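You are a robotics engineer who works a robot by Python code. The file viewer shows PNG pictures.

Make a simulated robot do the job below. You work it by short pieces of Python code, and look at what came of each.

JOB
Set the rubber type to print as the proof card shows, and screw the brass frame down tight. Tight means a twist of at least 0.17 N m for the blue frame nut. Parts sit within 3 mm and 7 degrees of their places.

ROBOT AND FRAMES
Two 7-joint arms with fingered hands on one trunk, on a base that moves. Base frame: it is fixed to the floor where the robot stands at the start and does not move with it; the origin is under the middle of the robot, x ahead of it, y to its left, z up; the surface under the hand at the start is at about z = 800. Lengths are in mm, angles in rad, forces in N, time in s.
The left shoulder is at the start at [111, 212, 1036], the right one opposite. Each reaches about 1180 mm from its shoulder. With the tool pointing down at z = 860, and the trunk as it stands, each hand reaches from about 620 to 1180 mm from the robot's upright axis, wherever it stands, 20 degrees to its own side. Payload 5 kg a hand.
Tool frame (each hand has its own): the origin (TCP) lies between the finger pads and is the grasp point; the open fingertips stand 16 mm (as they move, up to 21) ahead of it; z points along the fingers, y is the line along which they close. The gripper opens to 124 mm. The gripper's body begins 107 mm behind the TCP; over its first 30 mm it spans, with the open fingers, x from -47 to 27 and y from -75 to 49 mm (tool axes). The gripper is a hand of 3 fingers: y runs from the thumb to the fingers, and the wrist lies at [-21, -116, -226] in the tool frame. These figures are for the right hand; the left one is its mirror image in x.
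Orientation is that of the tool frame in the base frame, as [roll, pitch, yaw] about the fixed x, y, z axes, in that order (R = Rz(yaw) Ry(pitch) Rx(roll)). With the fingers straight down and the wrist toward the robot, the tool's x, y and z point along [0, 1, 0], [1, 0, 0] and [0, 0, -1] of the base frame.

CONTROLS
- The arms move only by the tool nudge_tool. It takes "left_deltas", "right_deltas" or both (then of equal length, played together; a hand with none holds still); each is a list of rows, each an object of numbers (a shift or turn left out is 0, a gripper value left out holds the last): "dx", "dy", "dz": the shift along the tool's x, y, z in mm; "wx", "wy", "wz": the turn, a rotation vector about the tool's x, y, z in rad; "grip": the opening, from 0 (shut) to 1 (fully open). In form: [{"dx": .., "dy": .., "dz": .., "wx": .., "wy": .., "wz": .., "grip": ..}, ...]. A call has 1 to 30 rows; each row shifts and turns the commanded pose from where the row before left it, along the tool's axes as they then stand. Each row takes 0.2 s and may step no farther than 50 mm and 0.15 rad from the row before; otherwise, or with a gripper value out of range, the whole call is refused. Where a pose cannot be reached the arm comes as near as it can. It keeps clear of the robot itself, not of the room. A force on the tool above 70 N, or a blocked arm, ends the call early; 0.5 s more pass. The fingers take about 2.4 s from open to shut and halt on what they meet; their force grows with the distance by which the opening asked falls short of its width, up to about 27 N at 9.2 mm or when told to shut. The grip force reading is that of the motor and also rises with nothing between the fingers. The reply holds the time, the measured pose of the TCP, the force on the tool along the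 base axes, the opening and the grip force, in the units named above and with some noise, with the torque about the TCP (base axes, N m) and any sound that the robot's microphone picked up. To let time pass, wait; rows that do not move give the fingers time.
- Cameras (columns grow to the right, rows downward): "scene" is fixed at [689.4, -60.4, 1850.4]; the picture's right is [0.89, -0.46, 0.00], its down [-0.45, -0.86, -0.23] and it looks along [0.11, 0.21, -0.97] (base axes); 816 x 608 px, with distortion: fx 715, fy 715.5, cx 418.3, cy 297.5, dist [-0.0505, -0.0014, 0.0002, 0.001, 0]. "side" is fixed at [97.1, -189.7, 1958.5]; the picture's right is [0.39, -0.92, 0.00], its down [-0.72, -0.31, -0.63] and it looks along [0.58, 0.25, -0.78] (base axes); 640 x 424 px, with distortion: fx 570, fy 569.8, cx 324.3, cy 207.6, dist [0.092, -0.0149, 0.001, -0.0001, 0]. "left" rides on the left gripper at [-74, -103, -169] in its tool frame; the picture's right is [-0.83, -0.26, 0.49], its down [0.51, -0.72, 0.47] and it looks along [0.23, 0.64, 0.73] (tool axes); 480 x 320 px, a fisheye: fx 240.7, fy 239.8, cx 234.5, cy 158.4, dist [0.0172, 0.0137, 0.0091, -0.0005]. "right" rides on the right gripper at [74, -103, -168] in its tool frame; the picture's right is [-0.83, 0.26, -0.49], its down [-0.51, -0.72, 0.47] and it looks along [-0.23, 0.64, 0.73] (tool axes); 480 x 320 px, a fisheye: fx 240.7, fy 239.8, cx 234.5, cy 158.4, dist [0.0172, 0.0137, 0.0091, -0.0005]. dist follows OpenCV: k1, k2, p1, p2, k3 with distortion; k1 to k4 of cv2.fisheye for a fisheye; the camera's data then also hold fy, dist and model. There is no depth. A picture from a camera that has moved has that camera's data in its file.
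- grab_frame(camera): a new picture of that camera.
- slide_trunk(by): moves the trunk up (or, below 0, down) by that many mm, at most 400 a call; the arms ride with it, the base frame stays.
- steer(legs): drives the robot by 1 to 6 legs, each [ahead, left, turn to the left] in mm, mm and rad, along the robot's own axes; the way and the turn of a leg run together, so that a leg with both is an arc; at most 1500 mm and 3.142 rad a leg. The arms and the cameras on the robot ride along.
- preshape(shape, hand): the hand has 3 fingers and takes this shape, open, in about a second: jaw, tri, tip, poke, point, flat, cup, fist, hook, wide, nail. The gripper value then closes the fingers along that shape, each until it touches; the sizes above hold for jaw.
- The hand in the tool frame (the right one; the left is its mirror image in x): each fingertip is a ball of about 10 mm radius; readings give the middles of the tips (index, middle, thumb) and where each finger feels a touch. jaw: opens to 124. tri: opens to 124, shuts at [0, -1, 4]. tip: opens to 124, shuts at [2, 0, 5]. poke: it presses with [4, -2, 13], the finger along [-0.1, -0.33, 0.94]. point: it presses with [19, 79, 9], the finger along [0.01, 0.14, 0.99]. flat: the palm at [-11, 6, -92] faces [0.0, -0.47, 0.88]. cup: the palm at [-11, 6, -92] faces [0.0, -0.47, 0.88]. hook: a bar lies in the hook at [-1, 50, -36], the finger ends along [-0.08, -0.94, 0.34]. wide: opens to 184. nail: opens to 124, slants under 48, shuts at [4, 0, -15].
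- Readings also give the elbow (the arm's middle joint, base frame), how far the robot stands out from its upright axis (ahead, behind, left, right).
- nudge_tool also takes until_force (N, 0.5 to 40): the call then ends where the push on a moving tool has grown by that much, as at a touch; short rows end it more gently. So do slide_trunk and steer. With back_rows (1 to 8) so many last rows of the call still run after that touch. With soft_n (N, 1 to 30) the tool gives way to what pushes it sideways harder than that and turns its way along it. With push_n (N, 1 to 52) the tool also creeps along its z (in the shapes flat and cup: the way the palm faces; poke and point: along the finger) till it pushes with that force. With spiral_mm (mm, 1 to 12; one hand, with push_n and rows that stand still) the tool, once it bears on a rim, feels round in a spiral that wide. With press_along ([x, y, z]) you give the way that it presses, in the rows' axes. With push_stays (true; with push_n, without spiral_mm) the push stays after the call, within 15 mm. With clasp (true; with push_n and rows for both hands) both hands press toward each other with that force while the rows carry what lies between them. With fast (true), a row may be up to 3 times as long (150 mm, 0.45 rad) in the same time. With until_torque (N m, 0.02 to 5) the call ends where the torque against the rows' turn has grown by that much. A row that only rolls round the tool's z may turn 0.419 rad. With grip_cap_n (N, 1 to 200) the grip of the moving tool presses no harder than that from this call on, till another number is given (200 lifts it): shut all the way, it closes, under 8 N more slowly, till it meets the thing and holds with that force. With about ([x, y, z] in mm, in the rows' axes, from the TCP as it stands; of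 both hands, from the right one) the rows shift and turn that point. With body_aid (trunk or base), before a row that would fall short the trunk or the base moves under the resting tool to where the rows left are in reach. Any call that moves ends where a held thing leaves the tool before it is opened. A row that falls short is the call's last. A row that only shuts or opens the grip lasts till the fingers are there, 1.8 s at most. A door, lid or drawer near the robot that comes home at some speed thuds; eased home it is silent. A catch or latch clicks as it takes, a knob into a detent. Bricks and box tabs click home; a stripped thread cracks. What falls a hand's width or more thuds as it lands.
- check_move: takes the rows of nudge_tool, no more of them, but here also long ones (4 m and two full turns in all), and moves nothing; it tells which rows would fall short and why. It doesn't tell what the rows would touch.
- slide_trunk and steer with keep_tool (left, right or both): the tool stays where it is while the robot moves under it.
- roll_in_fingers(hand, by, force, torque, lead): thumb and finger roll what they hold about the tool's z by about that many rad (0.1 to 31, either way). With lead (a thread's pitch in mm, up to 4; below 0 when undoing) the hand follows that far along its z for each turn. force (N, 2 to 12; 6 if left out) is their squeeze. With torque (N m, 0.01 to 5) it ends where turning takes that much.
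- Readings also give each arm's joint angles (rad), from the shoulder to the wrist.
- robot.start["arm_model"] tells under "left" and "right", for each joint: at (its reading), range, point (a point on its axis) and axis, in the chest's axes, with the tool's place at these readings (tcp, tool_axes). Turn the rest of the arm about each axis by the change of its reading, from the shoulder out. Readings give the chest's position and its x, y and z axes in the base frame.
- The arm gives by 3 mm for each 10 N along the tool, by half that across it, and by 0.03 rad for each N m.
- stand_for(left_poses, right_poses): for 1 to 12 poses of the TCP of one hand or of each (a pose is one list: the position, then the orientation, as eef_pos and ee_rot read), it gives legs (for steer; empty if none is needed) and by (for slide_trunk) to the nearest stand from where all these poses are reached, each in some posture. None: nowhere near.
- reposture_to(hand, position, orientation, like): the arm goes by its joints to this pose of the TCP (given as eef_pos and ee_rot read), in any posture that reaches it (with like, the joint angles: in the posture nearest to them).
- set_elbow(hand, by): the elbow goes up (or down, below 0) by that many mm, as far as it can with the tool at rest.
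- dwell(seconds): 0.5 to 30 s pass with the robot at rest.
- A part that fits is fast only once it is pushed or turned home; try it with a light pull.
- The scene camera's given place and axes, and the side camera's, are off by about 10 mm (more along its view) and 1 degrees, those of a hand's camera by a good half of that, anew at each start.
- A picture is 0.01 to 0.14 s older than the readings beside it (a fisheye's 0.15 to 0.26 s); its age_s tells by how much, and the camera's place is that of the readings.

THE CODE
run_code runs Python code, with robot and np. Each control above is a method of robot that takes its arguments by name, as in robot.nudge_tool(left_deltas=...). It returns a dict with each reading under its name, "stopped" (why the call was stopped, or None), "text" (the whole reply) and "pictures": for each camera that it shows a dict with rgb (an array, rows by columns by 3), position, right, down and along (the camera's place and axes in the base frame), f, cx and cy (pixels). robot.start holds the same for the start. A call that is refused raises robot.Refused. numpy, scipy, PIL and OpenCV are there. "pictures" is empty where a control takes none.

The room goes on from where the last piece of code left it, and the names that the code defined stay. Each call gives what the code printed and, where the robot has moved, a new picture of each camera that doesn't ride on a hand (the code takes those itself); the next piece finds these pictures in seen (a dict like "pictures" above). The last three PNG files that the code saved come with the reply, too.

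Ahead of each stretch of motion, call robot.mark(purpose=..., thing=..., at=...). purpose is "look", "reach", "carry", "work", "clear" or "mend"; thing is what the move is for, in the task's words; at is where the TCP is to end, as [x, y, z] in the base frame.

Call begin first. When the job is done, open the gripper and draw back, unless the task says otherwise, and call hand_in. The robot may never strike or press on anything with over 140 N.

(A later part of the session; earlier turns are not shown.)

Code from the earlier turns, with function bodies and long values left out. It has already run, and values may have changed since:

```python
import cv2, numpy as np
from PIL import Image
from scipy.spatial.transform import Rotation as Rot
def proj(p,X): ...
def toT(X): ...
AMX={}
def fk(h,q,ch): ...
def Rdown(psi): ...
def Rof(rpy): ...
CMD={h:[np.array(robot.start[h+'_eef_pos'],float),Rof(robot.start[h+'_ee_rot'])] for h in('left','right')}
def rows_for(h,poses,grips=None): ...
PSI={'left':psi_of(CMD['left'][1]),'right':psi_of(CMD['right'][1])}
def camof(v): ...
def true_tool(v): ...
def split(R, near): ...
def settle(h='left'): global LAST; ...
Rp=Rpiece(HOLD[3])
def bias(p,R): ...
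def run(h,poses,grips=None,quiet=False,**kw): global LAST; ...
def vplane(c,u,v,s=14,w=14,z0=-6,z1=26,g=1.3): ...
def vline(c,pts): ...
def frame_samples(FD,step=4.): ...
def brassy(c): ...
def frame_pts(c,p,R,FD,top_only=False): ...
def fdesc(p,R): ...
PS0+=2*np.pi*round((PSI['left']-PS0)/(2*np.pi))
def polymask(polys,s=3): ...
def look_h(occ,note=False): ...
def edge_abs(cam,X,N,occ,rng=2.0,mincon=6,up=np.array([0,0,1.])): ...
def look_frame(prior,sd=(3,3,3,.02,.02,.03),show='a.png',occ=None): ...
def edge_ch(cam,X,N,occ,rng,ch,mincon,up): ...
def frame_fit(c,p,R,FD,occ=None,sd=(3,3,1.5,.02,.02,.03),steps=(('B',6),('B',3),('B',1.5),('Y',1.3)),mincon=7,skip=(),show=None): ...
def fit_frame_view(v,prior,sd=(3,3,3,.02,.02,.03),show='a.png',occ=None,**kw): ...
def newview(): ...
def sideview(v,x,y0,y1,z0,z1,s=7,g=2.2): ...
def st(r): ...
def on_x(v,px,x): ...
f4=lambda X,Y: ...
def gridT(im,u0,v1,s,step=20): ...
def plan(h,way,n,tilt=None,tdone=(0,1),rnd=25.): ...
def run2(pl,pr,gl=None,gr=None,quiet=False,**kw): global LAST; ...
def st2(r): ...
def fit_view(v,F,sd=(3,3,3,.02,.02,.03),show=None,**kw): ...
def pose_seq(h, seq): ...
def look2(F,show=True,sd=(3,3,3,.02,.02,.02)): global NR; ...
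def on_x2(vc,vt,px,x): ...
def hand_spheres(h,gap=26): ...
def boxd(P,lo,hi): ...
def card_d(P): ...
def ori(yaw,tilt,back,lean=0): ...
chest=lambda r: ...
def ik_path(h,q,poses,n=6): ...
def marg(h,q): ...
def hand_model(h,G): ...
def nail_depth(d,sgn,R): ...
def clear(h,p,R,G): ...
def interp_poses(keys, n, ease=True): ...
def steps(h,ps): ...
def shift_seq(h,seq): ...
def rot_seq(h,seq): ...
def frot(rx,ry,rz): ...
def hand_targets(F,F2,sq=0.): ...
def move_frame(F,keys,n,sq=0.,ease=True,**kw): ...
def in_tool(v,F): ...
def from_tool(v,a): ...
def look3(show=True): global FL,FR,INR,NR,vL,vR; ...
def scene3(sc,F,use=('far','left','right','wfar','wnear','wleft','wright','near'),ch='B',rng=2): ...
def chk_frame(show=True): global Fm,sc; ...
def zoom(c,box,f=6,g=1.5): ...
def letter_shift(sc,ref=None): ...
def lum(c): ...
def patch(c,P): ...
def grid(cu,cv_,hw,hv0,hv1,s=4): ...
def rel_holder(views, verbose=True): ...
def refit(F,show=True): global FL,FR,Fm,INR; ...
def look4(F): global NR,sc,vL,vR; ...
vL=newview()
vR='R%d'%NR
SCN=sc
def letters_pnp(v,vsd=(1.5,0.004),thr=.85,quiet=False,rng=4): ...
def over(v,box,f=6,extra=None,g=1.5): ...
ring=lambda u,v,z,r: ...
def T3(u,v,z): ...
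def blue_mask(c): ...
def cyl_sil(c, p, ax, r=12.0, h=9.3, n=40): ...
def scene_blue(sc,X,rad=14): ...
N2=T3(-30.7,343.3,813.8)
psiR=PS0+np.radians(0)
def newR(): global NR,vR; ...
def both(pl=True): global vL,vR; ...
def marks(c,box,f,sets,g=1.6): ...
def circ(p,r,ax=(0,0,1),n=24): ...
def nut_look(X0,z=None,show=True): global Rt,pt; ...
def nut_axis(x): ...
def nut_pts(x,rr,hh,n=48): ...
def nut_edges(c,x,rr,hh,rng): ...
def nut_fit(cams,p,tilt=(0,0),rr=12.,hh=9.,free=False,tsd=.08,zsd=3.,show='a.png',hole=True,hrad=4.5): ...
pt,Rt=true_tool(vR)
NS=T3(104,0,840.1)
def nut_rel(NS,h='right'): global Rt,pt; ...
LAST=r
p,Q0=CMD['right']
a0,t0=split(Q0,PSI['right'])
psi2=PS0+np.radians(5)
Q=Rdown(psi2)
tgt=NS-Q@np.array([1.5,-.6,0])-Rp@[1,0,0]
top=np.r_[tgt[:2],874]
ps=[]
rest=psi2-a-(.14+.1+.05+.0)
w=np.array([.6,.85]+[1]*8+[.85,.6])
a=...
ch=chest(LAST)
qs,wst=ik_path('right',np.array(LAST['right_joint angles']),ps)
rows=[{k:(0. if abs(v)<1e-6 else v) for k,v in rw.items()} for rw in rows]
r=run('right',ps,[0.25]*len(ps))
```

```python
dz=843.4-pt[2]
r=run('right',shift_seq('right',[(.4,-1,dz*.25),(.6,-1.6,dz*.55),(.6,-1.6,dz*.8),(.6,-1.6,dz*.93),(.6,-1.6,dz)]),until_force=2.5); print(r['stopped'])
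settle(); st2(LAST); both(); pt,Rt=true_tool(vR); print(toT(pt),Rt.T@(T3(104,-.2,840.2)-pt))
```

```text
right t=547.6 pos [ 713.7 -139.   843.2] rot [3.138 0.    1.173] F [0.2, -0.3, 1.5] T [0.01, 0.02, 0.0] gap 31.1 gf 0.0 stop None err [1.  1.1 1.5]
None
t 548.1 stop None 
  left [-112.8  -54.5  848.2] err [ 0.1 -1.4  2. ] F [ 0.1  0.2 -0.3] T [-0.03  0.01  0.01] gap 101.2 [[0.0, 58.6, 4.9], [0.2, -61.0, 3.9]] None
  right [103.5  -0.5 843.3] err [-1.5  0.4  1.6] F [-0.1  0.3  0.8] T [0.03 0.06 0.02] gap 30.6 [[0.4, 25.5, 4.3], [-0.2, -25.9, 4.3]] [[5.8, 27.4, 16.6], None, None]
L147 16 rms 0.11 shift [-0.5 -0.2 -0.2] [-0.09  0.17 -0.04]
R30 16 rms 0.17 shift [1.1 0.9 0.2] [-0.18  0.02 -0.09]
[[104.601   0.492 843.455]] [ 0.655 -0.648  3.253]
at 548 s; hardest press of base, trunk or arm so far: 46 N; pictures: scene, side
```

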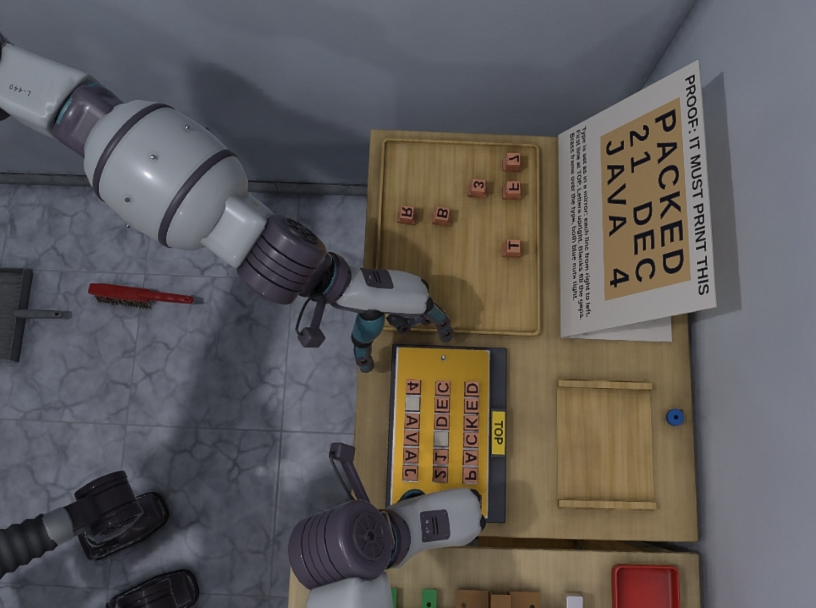

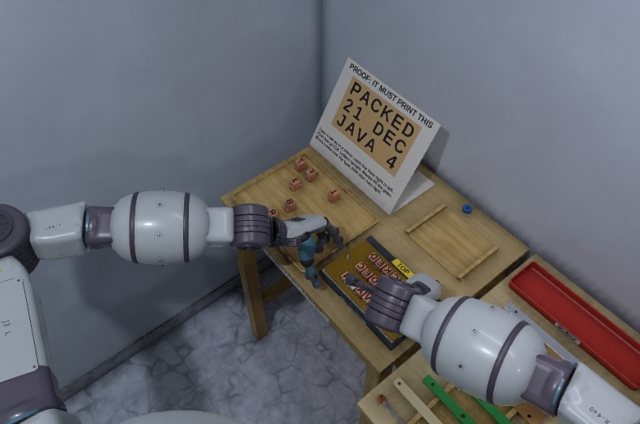

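```python
robot.mark(purpose='work',thing='blue frame nut',at=[float(x) for x in LAST['right_eef_pos']])
r=run('right',shift_seq('right',[(.7,0,.2),(.7,0,.2),(.7,0,.2)]),[.2,0.,0.],grip_cap_n=20); print(r['stopped'],r['right_finger_force'])
settle(); st2(LAST); print(LAST['right_finger_force']); both(); pt,Rt=true_tool(vR); print(toT(pt),Rt.T@(T3(104,-.2,840.2)-pt))
xb=nut_fit([camof(vL),camof(vR)],NS,rr=12.1,hh=9,tsd=.01,zsd=.3)
```

```text
right t=549.6 pos [ 712.8 -140.4  843.8] rot [3.138 0.    1.171] F [-0.4, -0.7, 0.8] T [-0.02, 0.02, -0.08] gap 22.3 gf 20.0 stop None err [0.4 0.4 1.9]
None 20.0
t 550.2 stop None 
  left [-112.8  -54.5  848.2] err [ 0.1 -1.4  2. ] F [-0.1  0.  -0.4] T [ 0.01 -0.02 -0.04] gap 101.2 [[0.0, 58.6, 4.9], [0.2, -61.0, 3.9]] None
  right [105.2  -0.5 843.7] err [-0.6  0.4  1.8] F [0.5 0.3 0.5] T [-0.    0.01 -0.04] gap 22.2 [[3.1, 17.7, 4.8], [0.8, -18.8, 2.9]] [[1.7, 11.8, 5.2], None, [1.0, -12.5, 4.9]]
20.1
L148 16 rms 0.11 shift [-0.5 -0.2 -0.2] [-0.1   0.17 -0.04]
R31 16 rms 0.17 shift [0.9 1.2 0.6] [-0.15  0.05 -0.03]
[[106.014   0.701 844.26 ]] [ 2.077 -0.737  4.061]
nut top [103.94  -0.22 840.34] tilt [-0.   0.1] +- [0.6 0.6] r,h [12.1  9. ] bottom [103.92  -0.22 826.14] n [8, 3] hole res [array([-0.32,  0.2 ]), array([ 0.01, -0.02])]
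at 550 s; hardest press of base, trunk or arm so far: 46 N; pictures: scene, side, a.png
```

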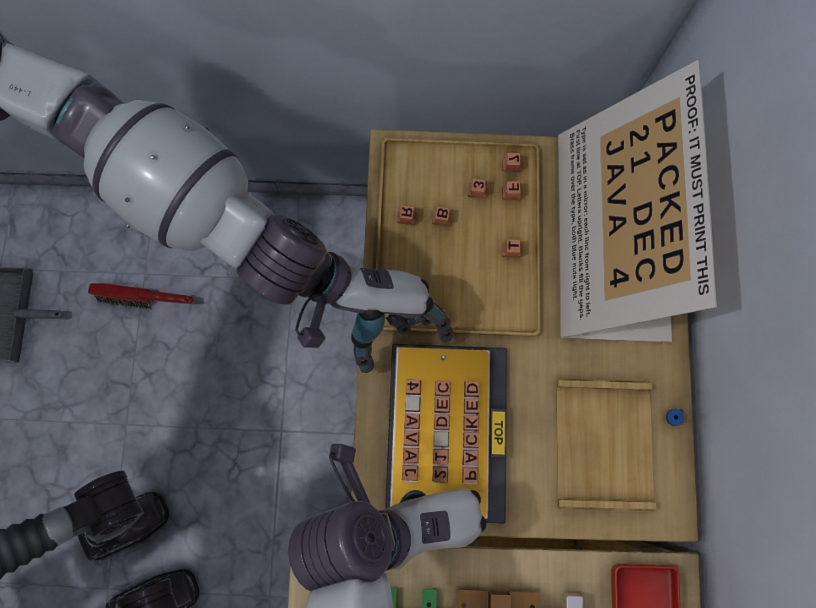

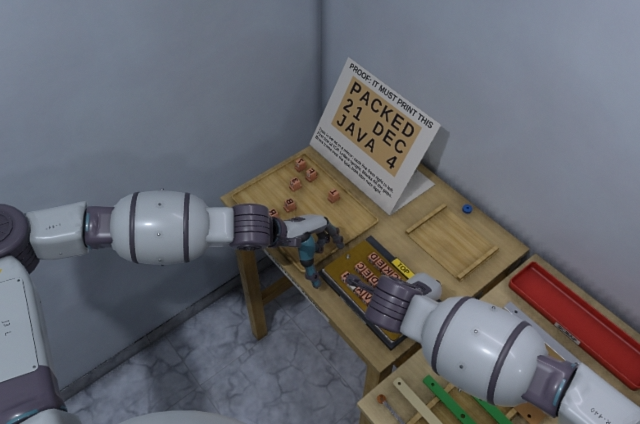

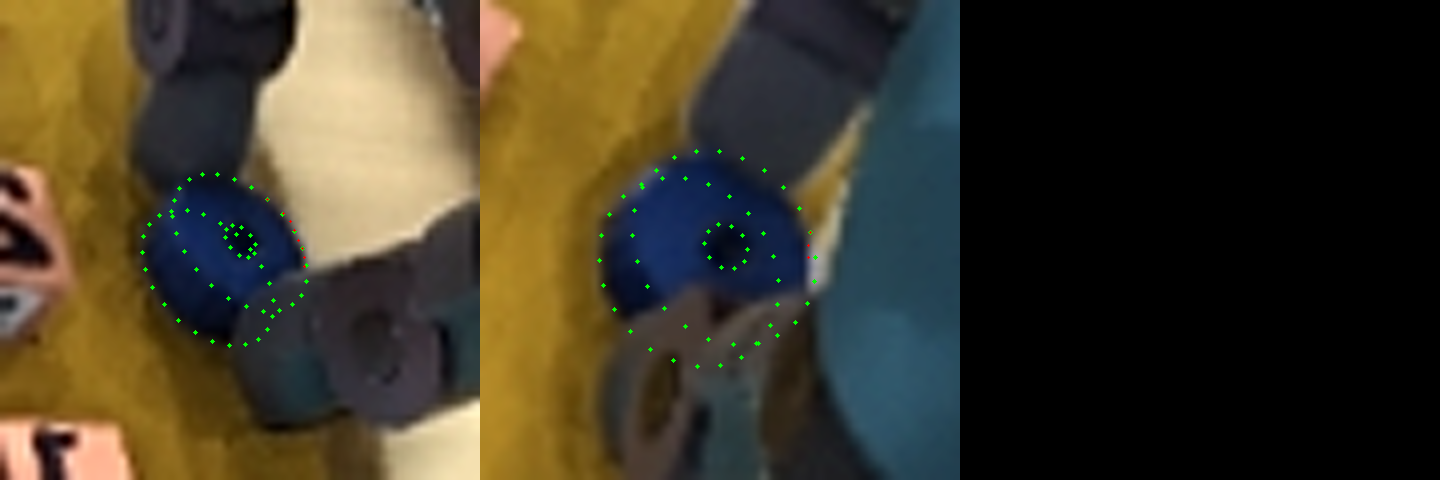

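```python
def twist(h,n,step,tq,cen,dz=0.):
    global LAST
    p,Q=CMD[h]; c=p+Q@np.array(cen,float); ps=[]
    for k in range(1,n+1):
        dR=Rot.from_rotvec([0,0,-step*k]).as_matrix(); ps.append((c+dR@(p-c)+[0,0,dz*k],dR@Q))
    y0=LAST[h+'_ee_rot'][2]; kw={} if tq is None else dict(until_torque=tq)
    r=robot.nudge_tool(**{h+'_deltas':rows_for(h,ps)},**kw); LAST=r
    dy=(r[h+'_ee_rot'][2]-y0+np.pi)%(2*np.pi)-np.pi
    if r['stopped']:
        dR=Rot.from_rotvec([0,0,dy]).as_matrix(); CMD[h]=[c+dR@(p-c)+[0,0,dz*-dy/step],dR@Q]
    else: CMD[h]=[ps[-1][0],ps[-1][1]]
    PSI[h]=split(CMD[h][1],PSI[h]+dy)[0]
    print('turned',round(dy,3),r['stopped'],r.get('sound'),'T',r[h+'_torque'],'F',r[h+'_contact_force'],'grip',r[h+'_finger_force'],r[h+'_fingertips'],r.get(h+'_touch'),r[h+'_elbow']); return r
r=twist('right',14,.04,.26,[1.7,-.6,0])
def torq(h,n=6):
    T=np.array([robot.grab_frame(camera=h).get(h+'_torque',[np.nan]*3) for _ in range(n)],float); return T.mean(0).round(3),T.std(0).round(3)
print(torq('right',10))
```

```text
turned -0.349 stopped in row 10 (right hand): the torque grew by the amount asked; the commanded pose is now the measured one None T [0.04, 0.04, 0.23] F [0.5, -1.2, 2.4] grip 20.3 [[2.6, 19.1, 3.8], [-11.8, -3.0, -70.9], [-0.1, -18.0, 2.0]] [[1.2, 12.9, 5.8], None, [2.1, -11.8, 5.6]] [480.4, -487.6, 1170.3]
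(array([nan, nan, nan]), array([nan, nan, nan]))
at 554 s; hardest press of base, trunk or arm so far: 46 N; pictures: scene, side
```

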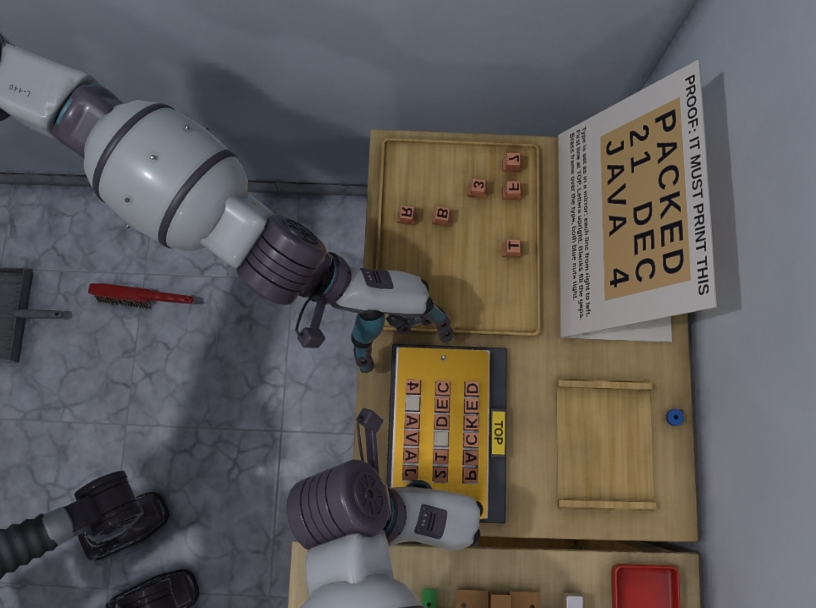

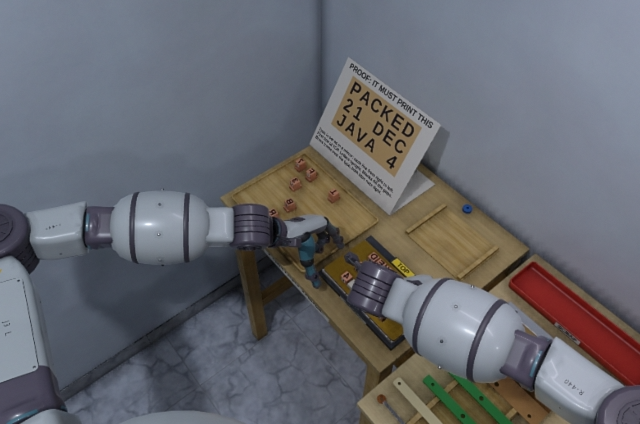

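```python
settle(); st2(LAST)
ch=chest(LAST); qL=np.array(LAST['left_joint angles']); print(qL,AMX['left']['rng'].T)
```

```text
t 554.0 stop None 
  left [-112.8  -54.6  848.3] err [ 0.2 -1.5  2.1] F [-0.  -0.1  0.1] T [0.01 0.   0.05] gap 101.2 [[0.0, 58.6, 4.9], [0.2, -61.0, 3.9]] None
  right [106.2  -1.7 845.6] err [ 0.3 -0.2  3.7] F [0.4 0.9 1.7] T [-0.05  0.04  0.23] gap 23.0 [[2.6, 19.1, 3.8], [-0.1, -18.0, 2.0]] [[1.4, 13.2, 6.1], None, [1.6, -11.8, 6.2]]
[ 2.442  0.923 -1.841  2.004  1.215 -0.752  1.37 ] [[-1.152 -0.401 -2.566  0.035 -2.862 -2.007 -3.002]
 [ 2.967  2.566  2.566  2.513  2.862  2.007  3.002]]
at 554 s; hardest press of base, trunk or arm so far: 46 N; pictures: scene, side
```

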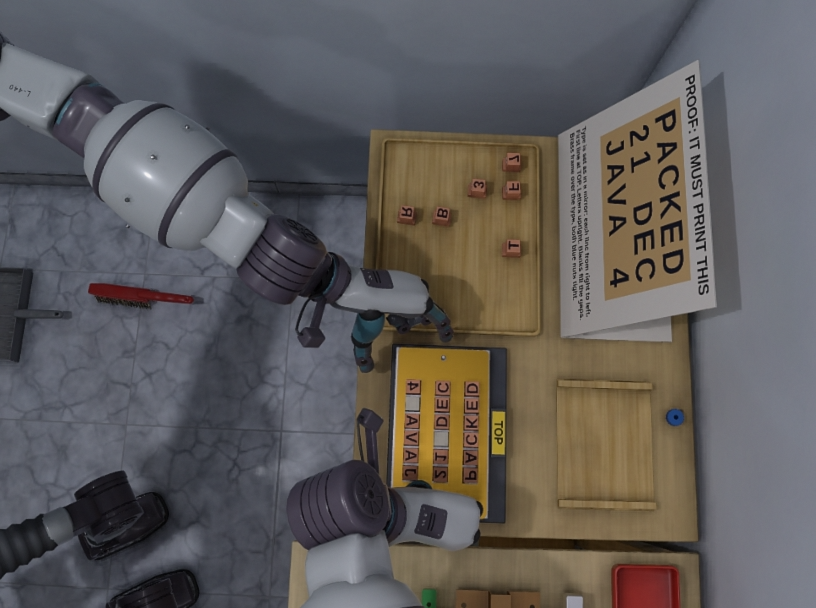

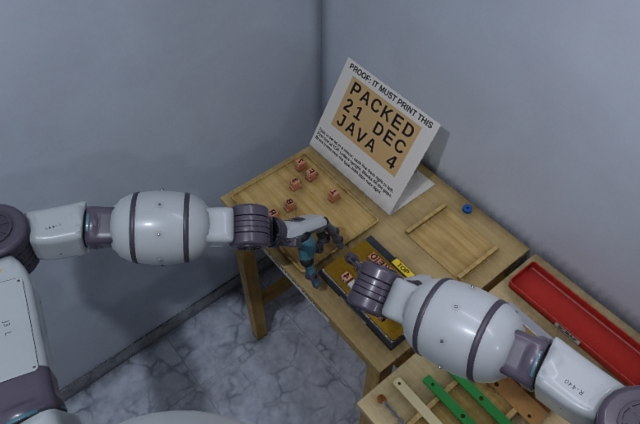

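```python
PCL=np.array([-1.5,-.2,4.5])
def n2pose(yaw,L,dz=0):
    R=ori(yaw,0,0,-L); return T3(-30.7,343.3,813.3+dz)-R@PCL,R
for yaw in(40,55,70,85):
    for L in(15,20,25,30):
        p,R=n2pose(yaw,L); cl,W,K=clear('left',p,R,28); rr=hand_model('left',28)[1]
        keys=[(0,*CMD['left']),(1,p,R)]; qs,wst=ik_path('left',qL,interp_poses(keys,12,False),3); q=qs[-1]; P=fk('left',q,ch)[2]
        wl=372-W[:,1]-rr
        print(yaw,L,'wall',cl['wall'].round(1),K[wl.argmin()],'cam',wl[-1].round(0),'card',cl['card'].round(0),'ik',round(wst,3),'marg',marg('left',q).min().round(2),int(marg('left',q).argmin()),'elbow',toT(P[3])[0].round(0),'wrist',toT(P[5])[0].round(0))
# wall line from the right camera's pictures
ims=[]
for v in('R20','L136'):
    c=camof(v); q=proj(c,N2)[0].round().astype(int); us=np.arange(-110,60,6.)
    ims.append(marks(c,np.array((q[0]-45,q[1]-35,q[0]+45,q[1]+35)),8,[(np.array([T3(u,vv,799.5) for u in us]),col) for vv,col in((360,(255,0,0)),(372,(0,255,0)),(384,(0,0,255)))],1.5))
Image.fromarray(np.hstack(ims)).save('a.png')
```

```text
40 15 wall -13.6 i cam 69.0 card 54.0 ik 0 marg 0.27 1 elbow [ -56. -238. 1057.] wrist [ -19.  202. 1029.]
40 20 wall -10.9 i cam 80.0 card 45.0 ik 0 marg 0.34 1 elbow [ -87. -248. 1056.] wrist [ -33.  190. 1022.]
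40 25 wall -8.3 i cam 90.0 card 36.0 ik 0 marg 0.39 1 elbow [-111. -258. 1052.] wrist [ -47.  179. 1012.]
40 30 wall -5.7 i cam 101.0 card 28.0 ik 0 marg 0.44 1 elbow [-132. -267. 1046.] wrist [ -60.  168. 1001.]
55 15 wall -4.9 i cam 45.0 card 59.0 ik 0 marg 0.2 1 elbow [ -24. -230. 1055.] wrist [  17.  210. 1029.]
55 20 wall -1.4 i cam 58.0 card 52.0 ik 0 marg 0.29 1 elbow [ -65. -241. 1058.] wrist [   7.  195. 1022.]
55 25 wall 1.9 i cam 72.0 card 45.0 ik 0 marg 0.35 1 elbow [ -94. -251. 1057.] wrist [  -4.  180. 1012.]
55 30 wall 4.8 i cam 85.0 card 38.0 ik 0 marg 0.41 1 elbow [-119. -261. 1051.] wrist [ -13.  167. 1001.]
70 15 wall 5.3 i cam 18.0 card 62.0 ik 0.015 marg 0.03 1 elbow [  57. -220. 1032.] wrist [   0.  219. 1028.]
70 20 wall 9.2 i cam 34.0 card 57.0 ik 0 marg 0.18 1 elbow [ -16. -229. 1051.] wrist [  44.  210. 1022.]
70 25 wall 10.6 itip cam 49.0 card 52.0 ik 0 marg 0.27 1 elbow [ -56. -238. 1053.] wrist [  38.  193. 1012.]
70 30 wall 10.5 itip cam 64.0 card 48.0 ik 0 marg 0.33 1 elbow [ -85. -248. 1049.] wrist [  32.  177. 1001.]
85 15 wall -9.4 cam cam -9.0 card 71.0 ik 0.077 marg 0.03 1 elbow [  58. -220. 1036.] wrist [  74.  222. 1026.]
85 20 wall 6.9 cam cam 7.0 card 68.0 ik 0.291 marg 0.07 1 elbow [  37. -221. 1042.] wrist [  76.  219. 1018.]
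85 25 wall 16.5 itip cam 23.0 card 65.0 ik 0 marg 0.11 1 elbow [  19. -223. 1040.] wrist [  74.  215. 1012.]
85 30 wall 16.4 itip cam 40.0 card 64.0 ik 0 marg 0.21 1 elbow [ -27. -231. 1041.] wrist [  73.  199. 1001.]
at 554 s; hardest press of base, trunk or arm so far: 46 N; pictures: a.png
```

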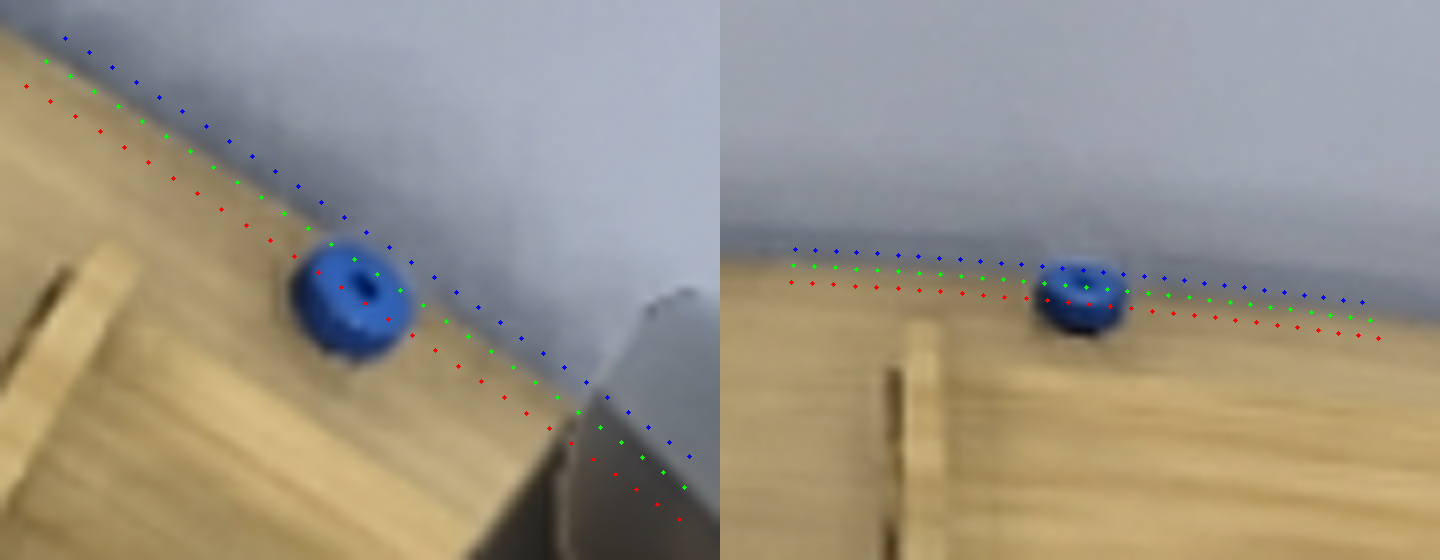

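```python
CMD['right']=[np.array(LAST['right_eef_pos'],float)-[0,0,.5],Rof(LAST['right_ee_rot'])]; p,Q=CMD['right']; PSI['right']=split(Q,PSI['right'])[0]
RW=(T3(200,-60,925),ori(12,0,0,0))
psR=interp_poses([(0,p,Q),(.3,p+[0,0,30],Q),(1,*RW)],8); print(steps('right',psR))
qs,wst=ik_path('right',np.array(LAST['right_joint angles']),psR); q=qs[-1]; print(wst,marg('right',q).round(2),fk('right',q,ch)[2][3].round(0))
print(robot.check_move(right_deltas=rows_for('right',psR))['text'][:200])
pg,Rg=n2pose(72,26); hov=pg-Rg[:,2]*30
psL=interp_poses([(0,*CMD['left']),(.17,T3(-108,-30,892),ori(26,0,0,-27)),(.5,T3(-70,150,900),ori(55,0,0,-26)),(.82,T3(-42,295,878),Rg),(1,hov,Rg)],17); print(steps('left',psL))
qs,wst=ik_path('left',qL,psL); print(wst)
Wr=toT(RW[0]+hand_model('right',30)[0]@RW[1].T); rr=hand_model('right',30)[1]
def segd(P,a,b):
    t=np.clip((P-a)@(b-a)/((b-a)@(b-a)),0,1); return np.linalg.norm(P-a-np.outer(t,b-a),axis=1)
for k,((p_,R_),q) in enumerate(zip(psL,qs)):
    G=max(28,100-8*k); cl,W,K=clear('left',p_,R_,G); r_=hand_model('left',G)[1]; P=toT(fk('left',q,ch)[2])
    print(k,toT(p_)[0].round(0),{a:int(b) for a,b in cl.items() if b<60},'type',int((boxd(W,(-72,-54,800),(72,54,842))-r_).min()),'rails',int((boxd(W,(-82,171,790),(100,309,814))-r_).min()),'marg',marg('left',q).min().round(2),'forearm-right',int((segd(Wr,P[3],P[5])-rr-85).min()))
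print(robot.check_move(left_deltas=rows_for('left',psL))['text'][:400])
```

```text
(np.float64(34.4), np.float64(0.141))
0 [0.22 1.43 0.71 0.12 0.94 0.49 1.49] [ 354. -604. 1173.]
every row is in reach
right fingertips at the last pose, as now bent (base frame): [[636.0, -198.0, 921.0], [611.0, -206.0, 996.0], [600.0, -190.0, 923.0]]
(np.float64(43.9), np.float64(0.121))
0
0 [-113.  -52.  857.] {'table': 42, 'tray': 41, 'hold': 33} type 44 rails 167 marg 0.51 forearm-right 231
1 [-111.  -46.  875.] {'tray': 58, 'hold': 41} type 42 rails 170 marg 0.49 forearm-right 223
2 [-109.  -35.  890.] {'hold': 51} type 41 rails 168 marg 0.47 forearm-right 212
3 [-105.  -18.  894.] {'hold': 55} type 37 rails 158 marg 0.47 forearm-right 199
4 [-99.  13. 896.] {'hold': 57} type 38 rails 136 marg 0.47 forearm-right 178
5 [-90.  53. 898.] {'hold': 59} type 40 rails 109 marg 0.48 forearm-right 156
6 [-81.  96. 899.] {} type 44 rails 85 marg 0.49 forearm-right 143
7 [-73. 136. 900.] {} type 70 rails 72 marg 0.49 forearm-right 136
8 [-66. 170. 900.] {'card': 57} type 102 rails 70 marg 0.5 forearm-right 121
9 [-59. 204. 897.] {'card': 45} type 131 rails 66 marg 0.52 forearm-right 113
10 [-53. 237. 892.] {'card': 37} type 158 rails 62 marg 0.54 forearm-right 112
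11 [-47. 267. 887.] {'card': 38} type 178 rails 56 marg 0.51 forearm-right 111
12 [-43. 290. 880.] {'card': 34} type 179 rails 49 marg 0.44 forearm-right 107
13 [-40. 306. 872.] {'card': 35, 'wall': 45, 'table': 56} type 178 rails 41 marg 0.39 forearm-right 103
14 [-38. 319. 859.] {'card': 37, 'wall': 32, 'table': 43} type 173 rails 29 marg 0.35 forearm-right 98
15 [-36. 325. 849.] {'card': 40, 'wall': 26, 'table': 33} type 167 rails 20 marg 0.33 forearm-right 93
16 [-36. 328. 844.] {'card': 42, 'wall': 23, 'table': 28} type 164 rails 16 marg 0.32 forearm-right 92
every row is in reach
left fingertips at the last pose, as now bent (base frame): [[1118.0, -118.0, 837.0], [1047.0, -136.0, 888.0], [1035.0, -204.0, 838.0]]
at 554 s; hardest press of base, trunk or arm so far: 46 N; pictures: scene, side
```

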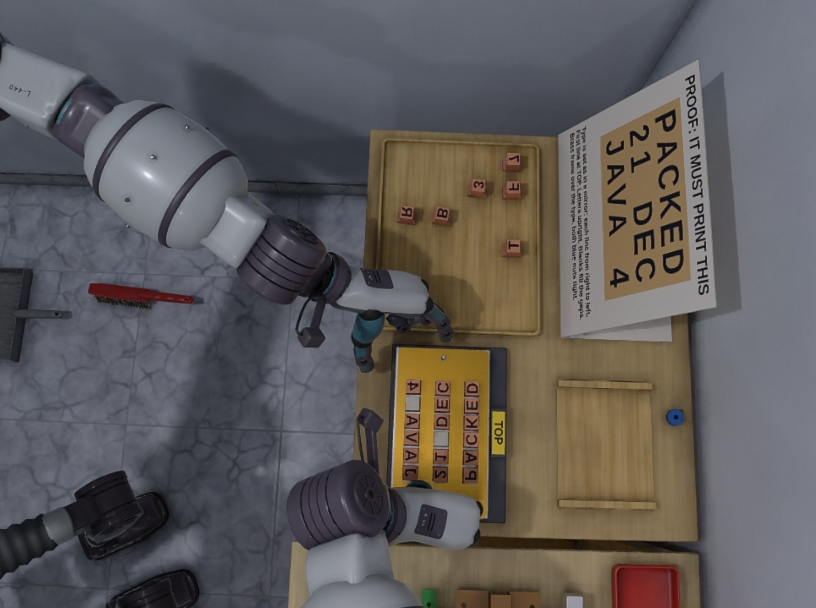

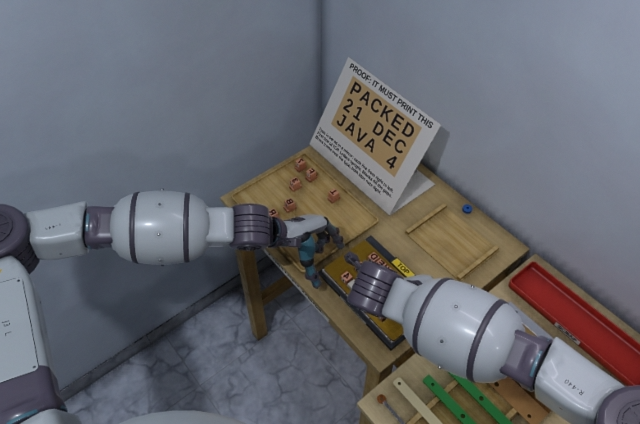

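```python
RW=(T3(195,-25,925),ori(14,0,0,0)); p,Q=CMD['right']
psR=[(p,Q)]+interp_poses([(0,p,Q),(.3,p+[0,0,30],Q),(1,*RW)],9); print(steps('right',psR))
robot.mark(purpose='clear',thing='blue frame nut',at=[float(x) for x in RW[0]])
r=run('right',psR,[0.27]*len(psR)); PSI['right']=PS0+np.radians(14); print(r['stopped'],'leant' in r['text'],r['right_elbow'])
if not r['stopped'] and 'leant' not in r['text']:
    robot.mark(purpose='reach',thing='blue frame nut',at=[float(x) for x in pg])
    r=run('left',psL,[0.225]*len(psL),grip_cap_n=9); PSI['left']=PS0+np.radians(72); print(r['stopped'],'leant' in r['text'],r['left_elbow'],r['left_joint angles'])
settle(); st2(LAST); both()
Image.fromarray(zoom(camof(vL),(0,0,480,320),3,1.4)).save('a.png'); Image.fromarray(zoom(camof(vR),(0,0,480,320),3,1.4)).save('b.png')
```

```text
(np.float64(26.2), np.float64(0.138))
right t=557.3 pos [ 648.7 -206.5  924.5] rot [3.135 0.004 1.328] F [0.6, 0.1, 0.3] T [0.01, -0.04, -0.04] gap 34.2 gf 0.0 stop None err [-0.9  2.1 -0.5]
None False [360.5, -608.2, 1143.9]
left t=561.3 pos [1076.6 -159.1  843.6] rot [-3.137  0.445  2.379] F [-0.5, 0.8, 0.0] T [-0.01, 0.02, 0.01] gap 27.7 gf 0.0 stop None err [ 7.4  8.7 -0.1]
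None False [583.9, 134.6, 1054.9] [2.299, -0.089, -1.698, 0.728, 0.988, -1.211, 1.922]
t 561.9 stop None 
  left [-47.1 330.2 843.2] err [-11.1   2.5  -0.5] F [-0.1 -0.   0. ] T [0.01 0.   0.  ] gap 27.7 [[-1.7, 24.1, 5.0], [-0.6, -24.8, 4.4]] None
  right [193.7 -25.7 923.5] err [-1.3 -0.7 -1.5] F [ 0.2 -0.4 -0.1] T [-0.01 -0.02 -0.01] gap 34.2 [[0.8, 26.2, 5.4], [-0.3, -27.2, 4.7]] None
L149 few letters 0
R32 16 rms 0.11 shift [-0.1  0.3  0.4] [-0.03  0.06  0.03]
at 562 s; hardest press of base, trunk or arm so far: 46 N; pictures: scene, side, a.png, b.png
```

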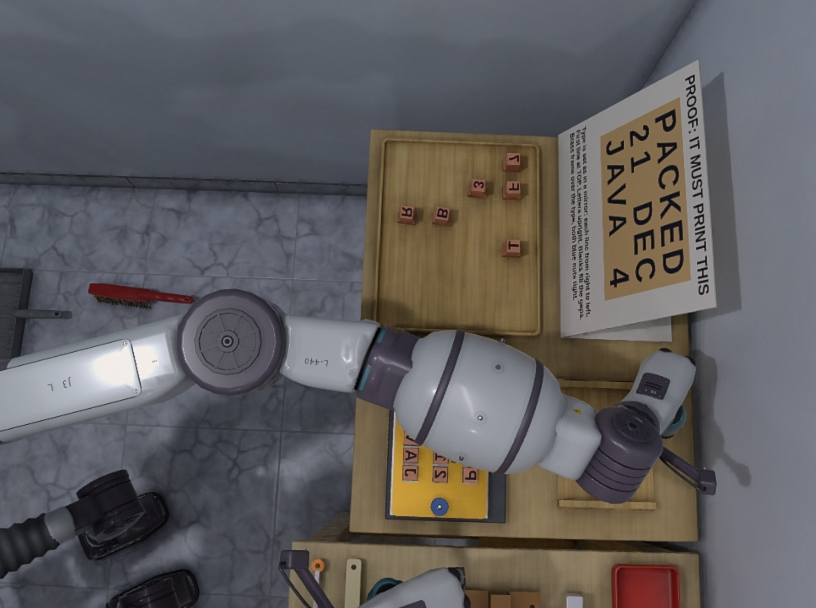

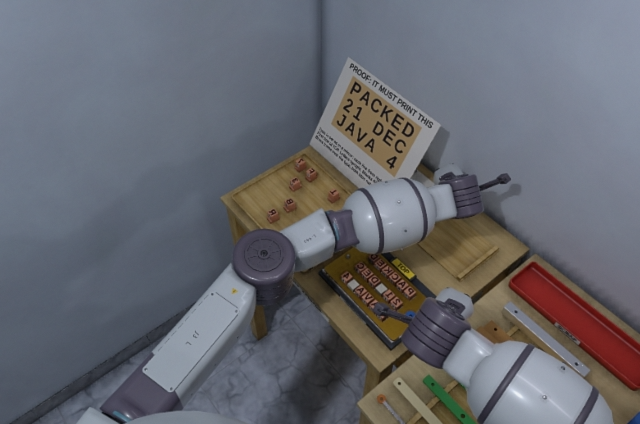

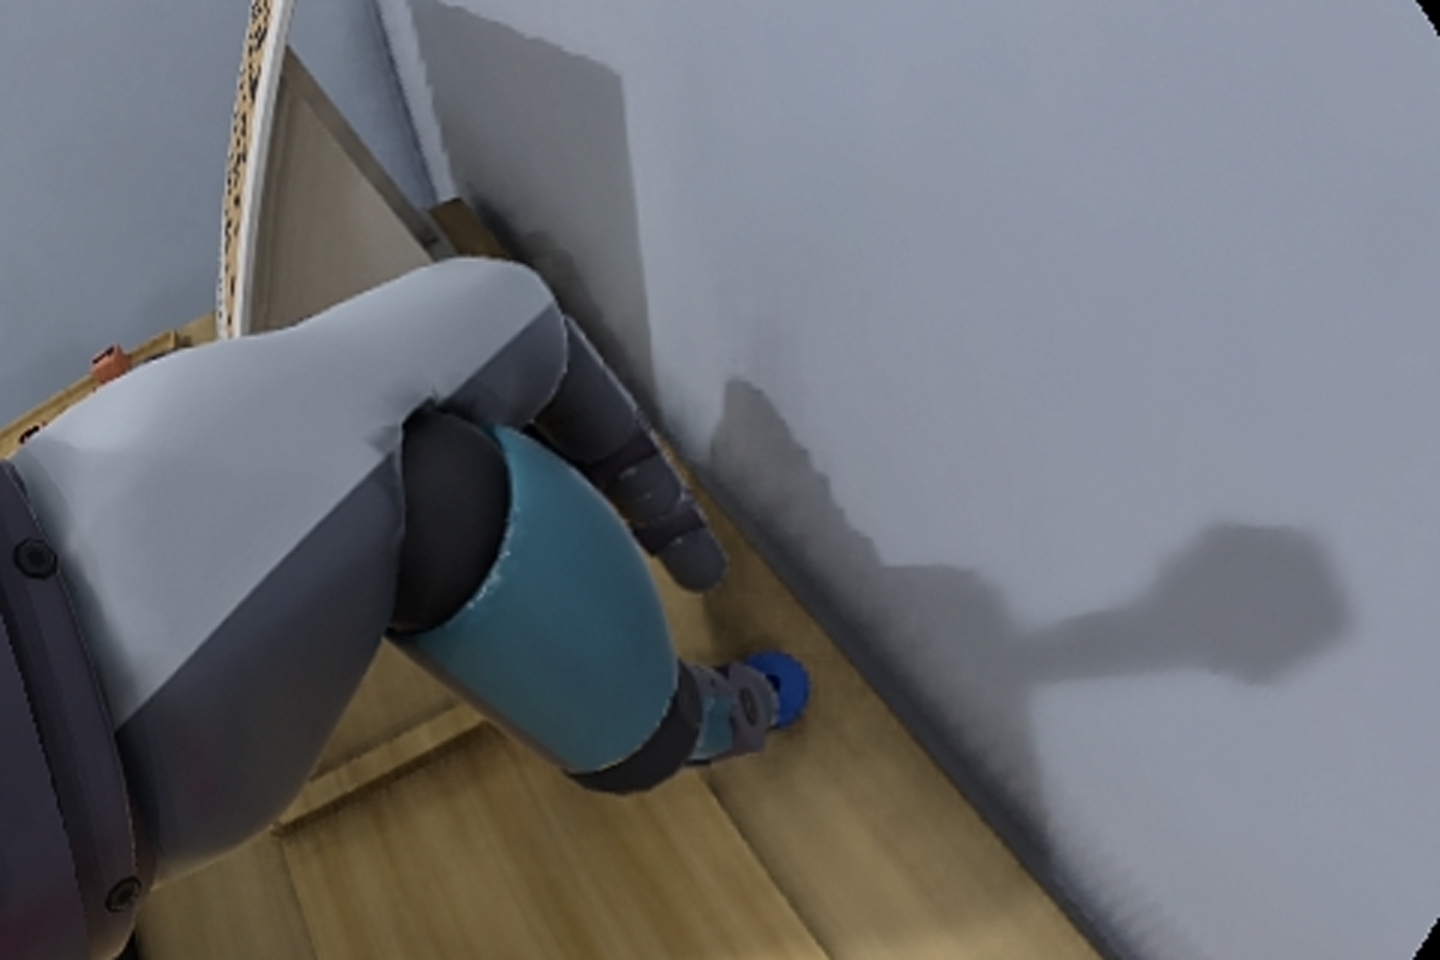

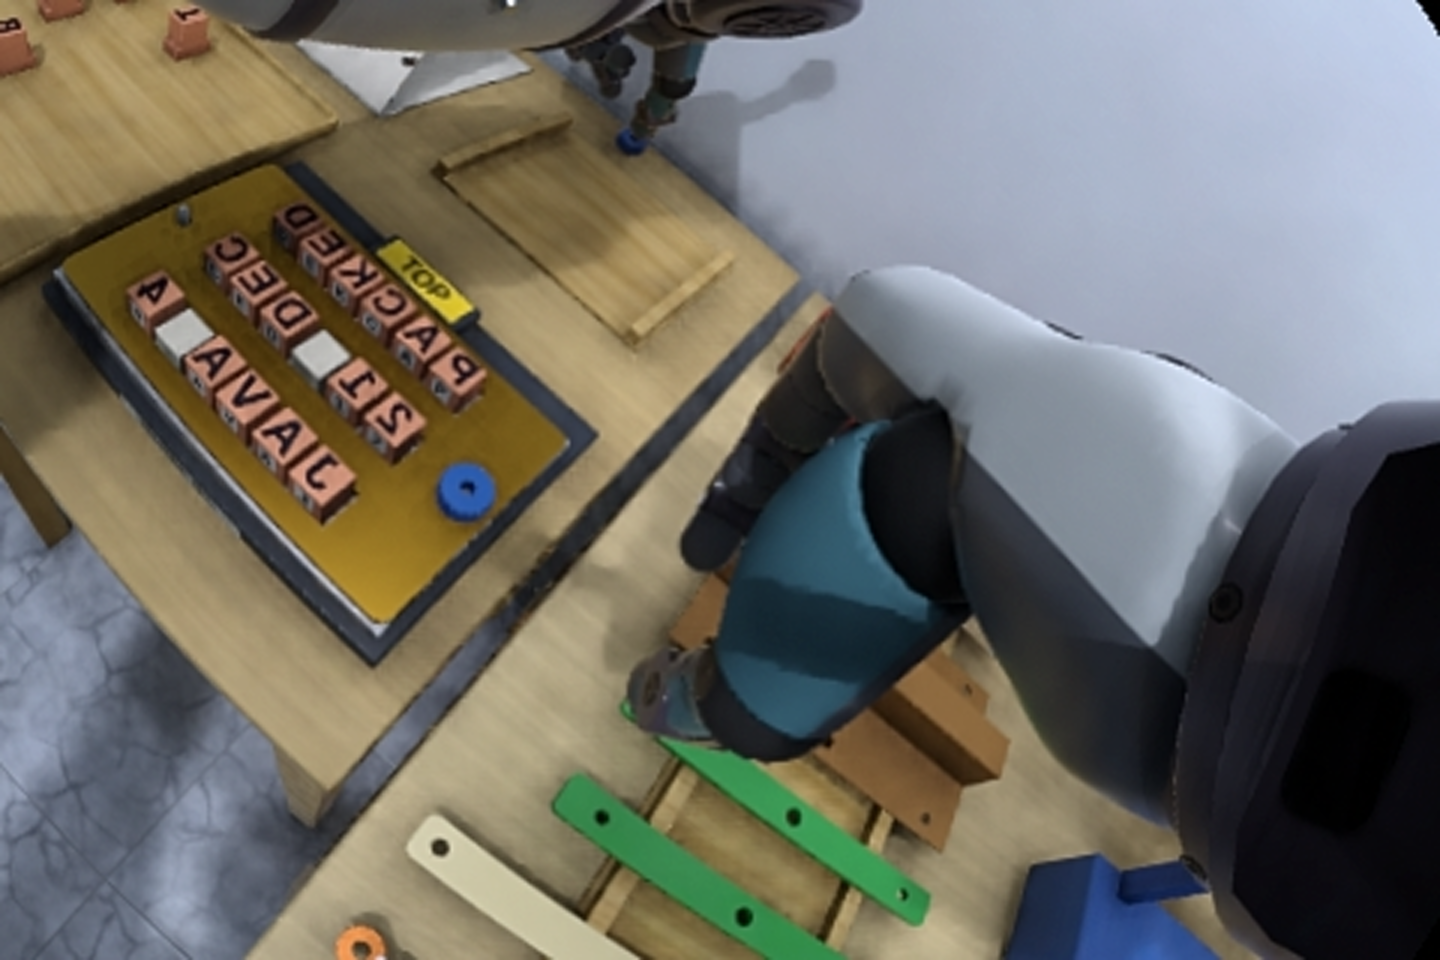

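```python
print(np.degrees(Rot.from_matrix(Rp.T@Rof(LAST['left_ee_rot'])@CMD['left'][1].T@Rp).as_rotvec()).round(2))
CMD['left']=[np.array(LAST['left_eef_pos'],float),Rof(LAST['left_ee_rot'])]
N2=T3(-30.7,343.3,813.4)
x2=nut_fit([camof(vL)],N2,rr=12.1,hh=9,tsd=.001,zsd=.01,hole=False,show='a.png')
x3=nut_fit([camof('R20'),camof('R21'),camof('L136'),SCN],N2,rr=12.1,hh=9,tsd=.001,zsd=.3,show='b.png')
pt,Rt=true_tool(vL); print('nut in tool',Rt.T@(x2[:3]-pt),Rt.T@(x3[:3]-pt))
```

```text
[-0.55 -0.08  1.86]
nut top [-31.67 343.72 813.4 ] tilt [0. 0.] +- [0.1 0.1] r,h [12.1  9. ] bottom [-31.67 343.72 799.2 ] n [14] hole res [array([-1.22,  1.01])]
nut top [-30.95 343.89 813.12] tilt [0. 0.] +- [0.1 0.1] r,h [12.1  9. ] bottom [-30.95 343.89 798.92] n [31, 30, 25, 41] hole res [array([-0.3 ,  0.14]), array([-0.13,  0.37]), array([-0.2 ,  0.18]), array([ 0.19, -0.16])]
nut in tool [ -2.757 -10.955  34.381] [ -2.959 -11.598  34.792]
at 562 s; hardest press of base, trunk or arm so far: 46 N; pictures: a.png, b.png
```

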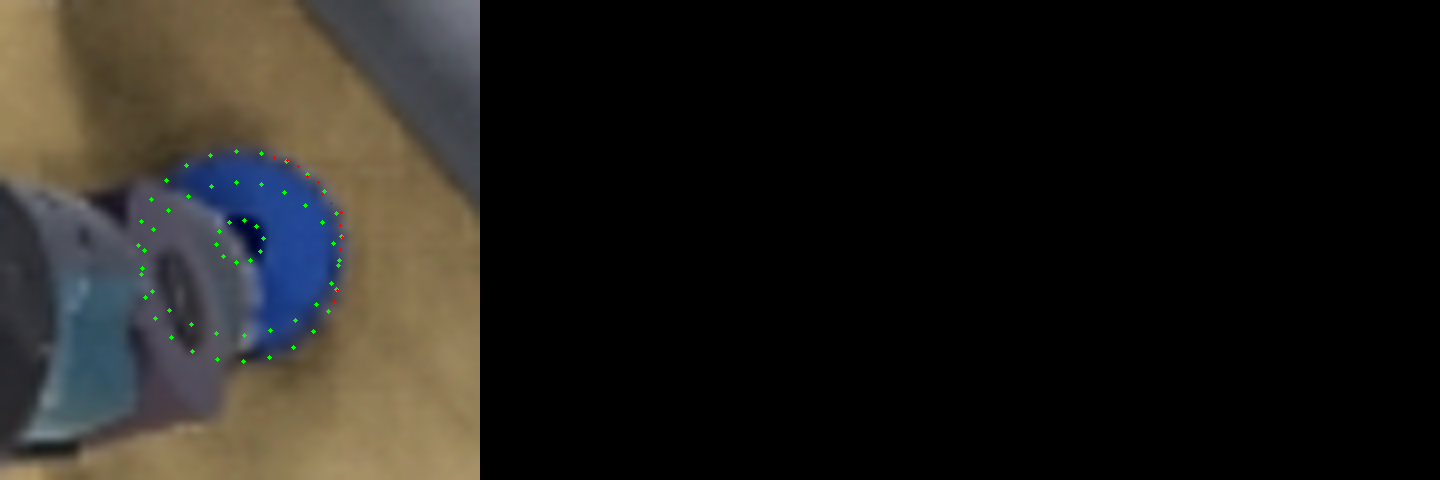

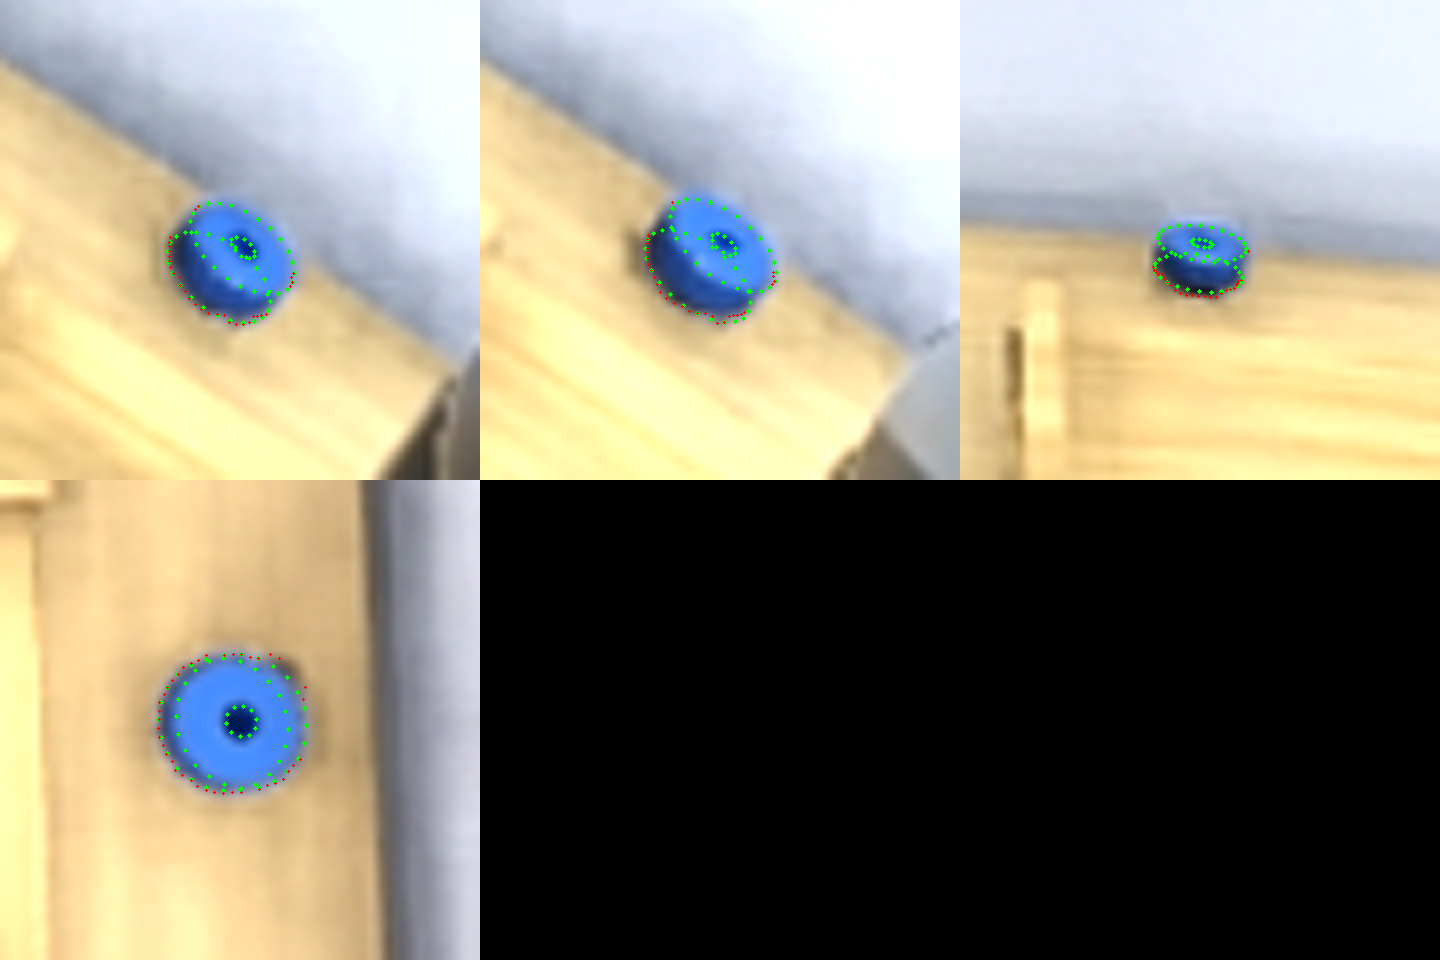

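```python
p,Q=CMD['left']; N2=T3(-31.2,343.8,813.4); PCL=np.array([-1.4,-.1,4.5])
pg=T3(-31.2,343.8,813.3)-Q@PCL; d=Q.T@(pg-p); print(d)
ps=[(p+Q@np.array([d[0]*a,d[1]*a,d[2]*b]),Q) for a,b in((.35,.06),(.75,.18),(1,.38),(1,.6),(1,.78),(1,.9),(1,.96),(1,1))]
r=run('left',ps,until_force=2.5); print(r['stopped']); settle(); st2(LAST); vL=newview()
x2=nut_fit([camof(vL)],N2,rr=12.1,hh=9,tsd=.001,zsd=.01,show='a.png'); pt,Rt=true_tool(vL); print('nut in tool',Rt.T@(x2[:3]-pt), 'pinch centre',toT(pt+Rt@PCL),'offset',Rp.T@(x2[:3]-pt-Rt@PCL))
```

```text
[ -1.499 -11.286  30.061]
left t=564.3 pos [1076.2 -176.3  817. ] rot [-3.135  0.445  2.38 ] F [0.3, 0.2, 1.0] T [-0.01, 0.04, -0.01] gap 25.7 gf 0.2 stop stopped in row 8 (left hand): the force on the tool changed by as much as was asked; the commanded pose now lies on the row's line, as far along as the tool got err [-2.4  0.5 -1. ]
stopped in row 8 (left hand): the force on the tool changed by as much as was asked; the commanded pose now lies on the row's line, as far along as the tool got
t 564.8 stop None 
  left [-31.6 338.  816.9] err [ 0.8 -2.2 -1.1] F [-0.1  0.3  1. ] T [-0.   -0.08  0.04] gap 26.5 [[-1.7, 24.1, 5.0], [-0.3, -25.2, 3.9]] [None, None, [7.9, -27.7, 15.7]]
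  right [193.7 -25.8 923.6] err [-1.3 -0.8 -1.4] F [-0.   0.1 -0.1] T [0.01 0.02 0.  ] gap 34.2 [[0.8, 26.2, 5.4], [-0.3, -27.2, 4.7]] None
nut top [-32.26 342.9  813.4 ] tilt [0. 0.] +- [0.1 0.1] r,h [12.1  9. ] bottom [-32.26 342.9  799.2 ] n [0] hole res [array([0., 0.])]
nut in tool [-2.566  2.041  5.088] pinch centre [[-30.564 341.05  813.442]] offset [-1.694  1.849 -0.042]
at 565 s; hardest press of base, trunk or arm so far: 46 N; pictures: scene, side, a.png
```

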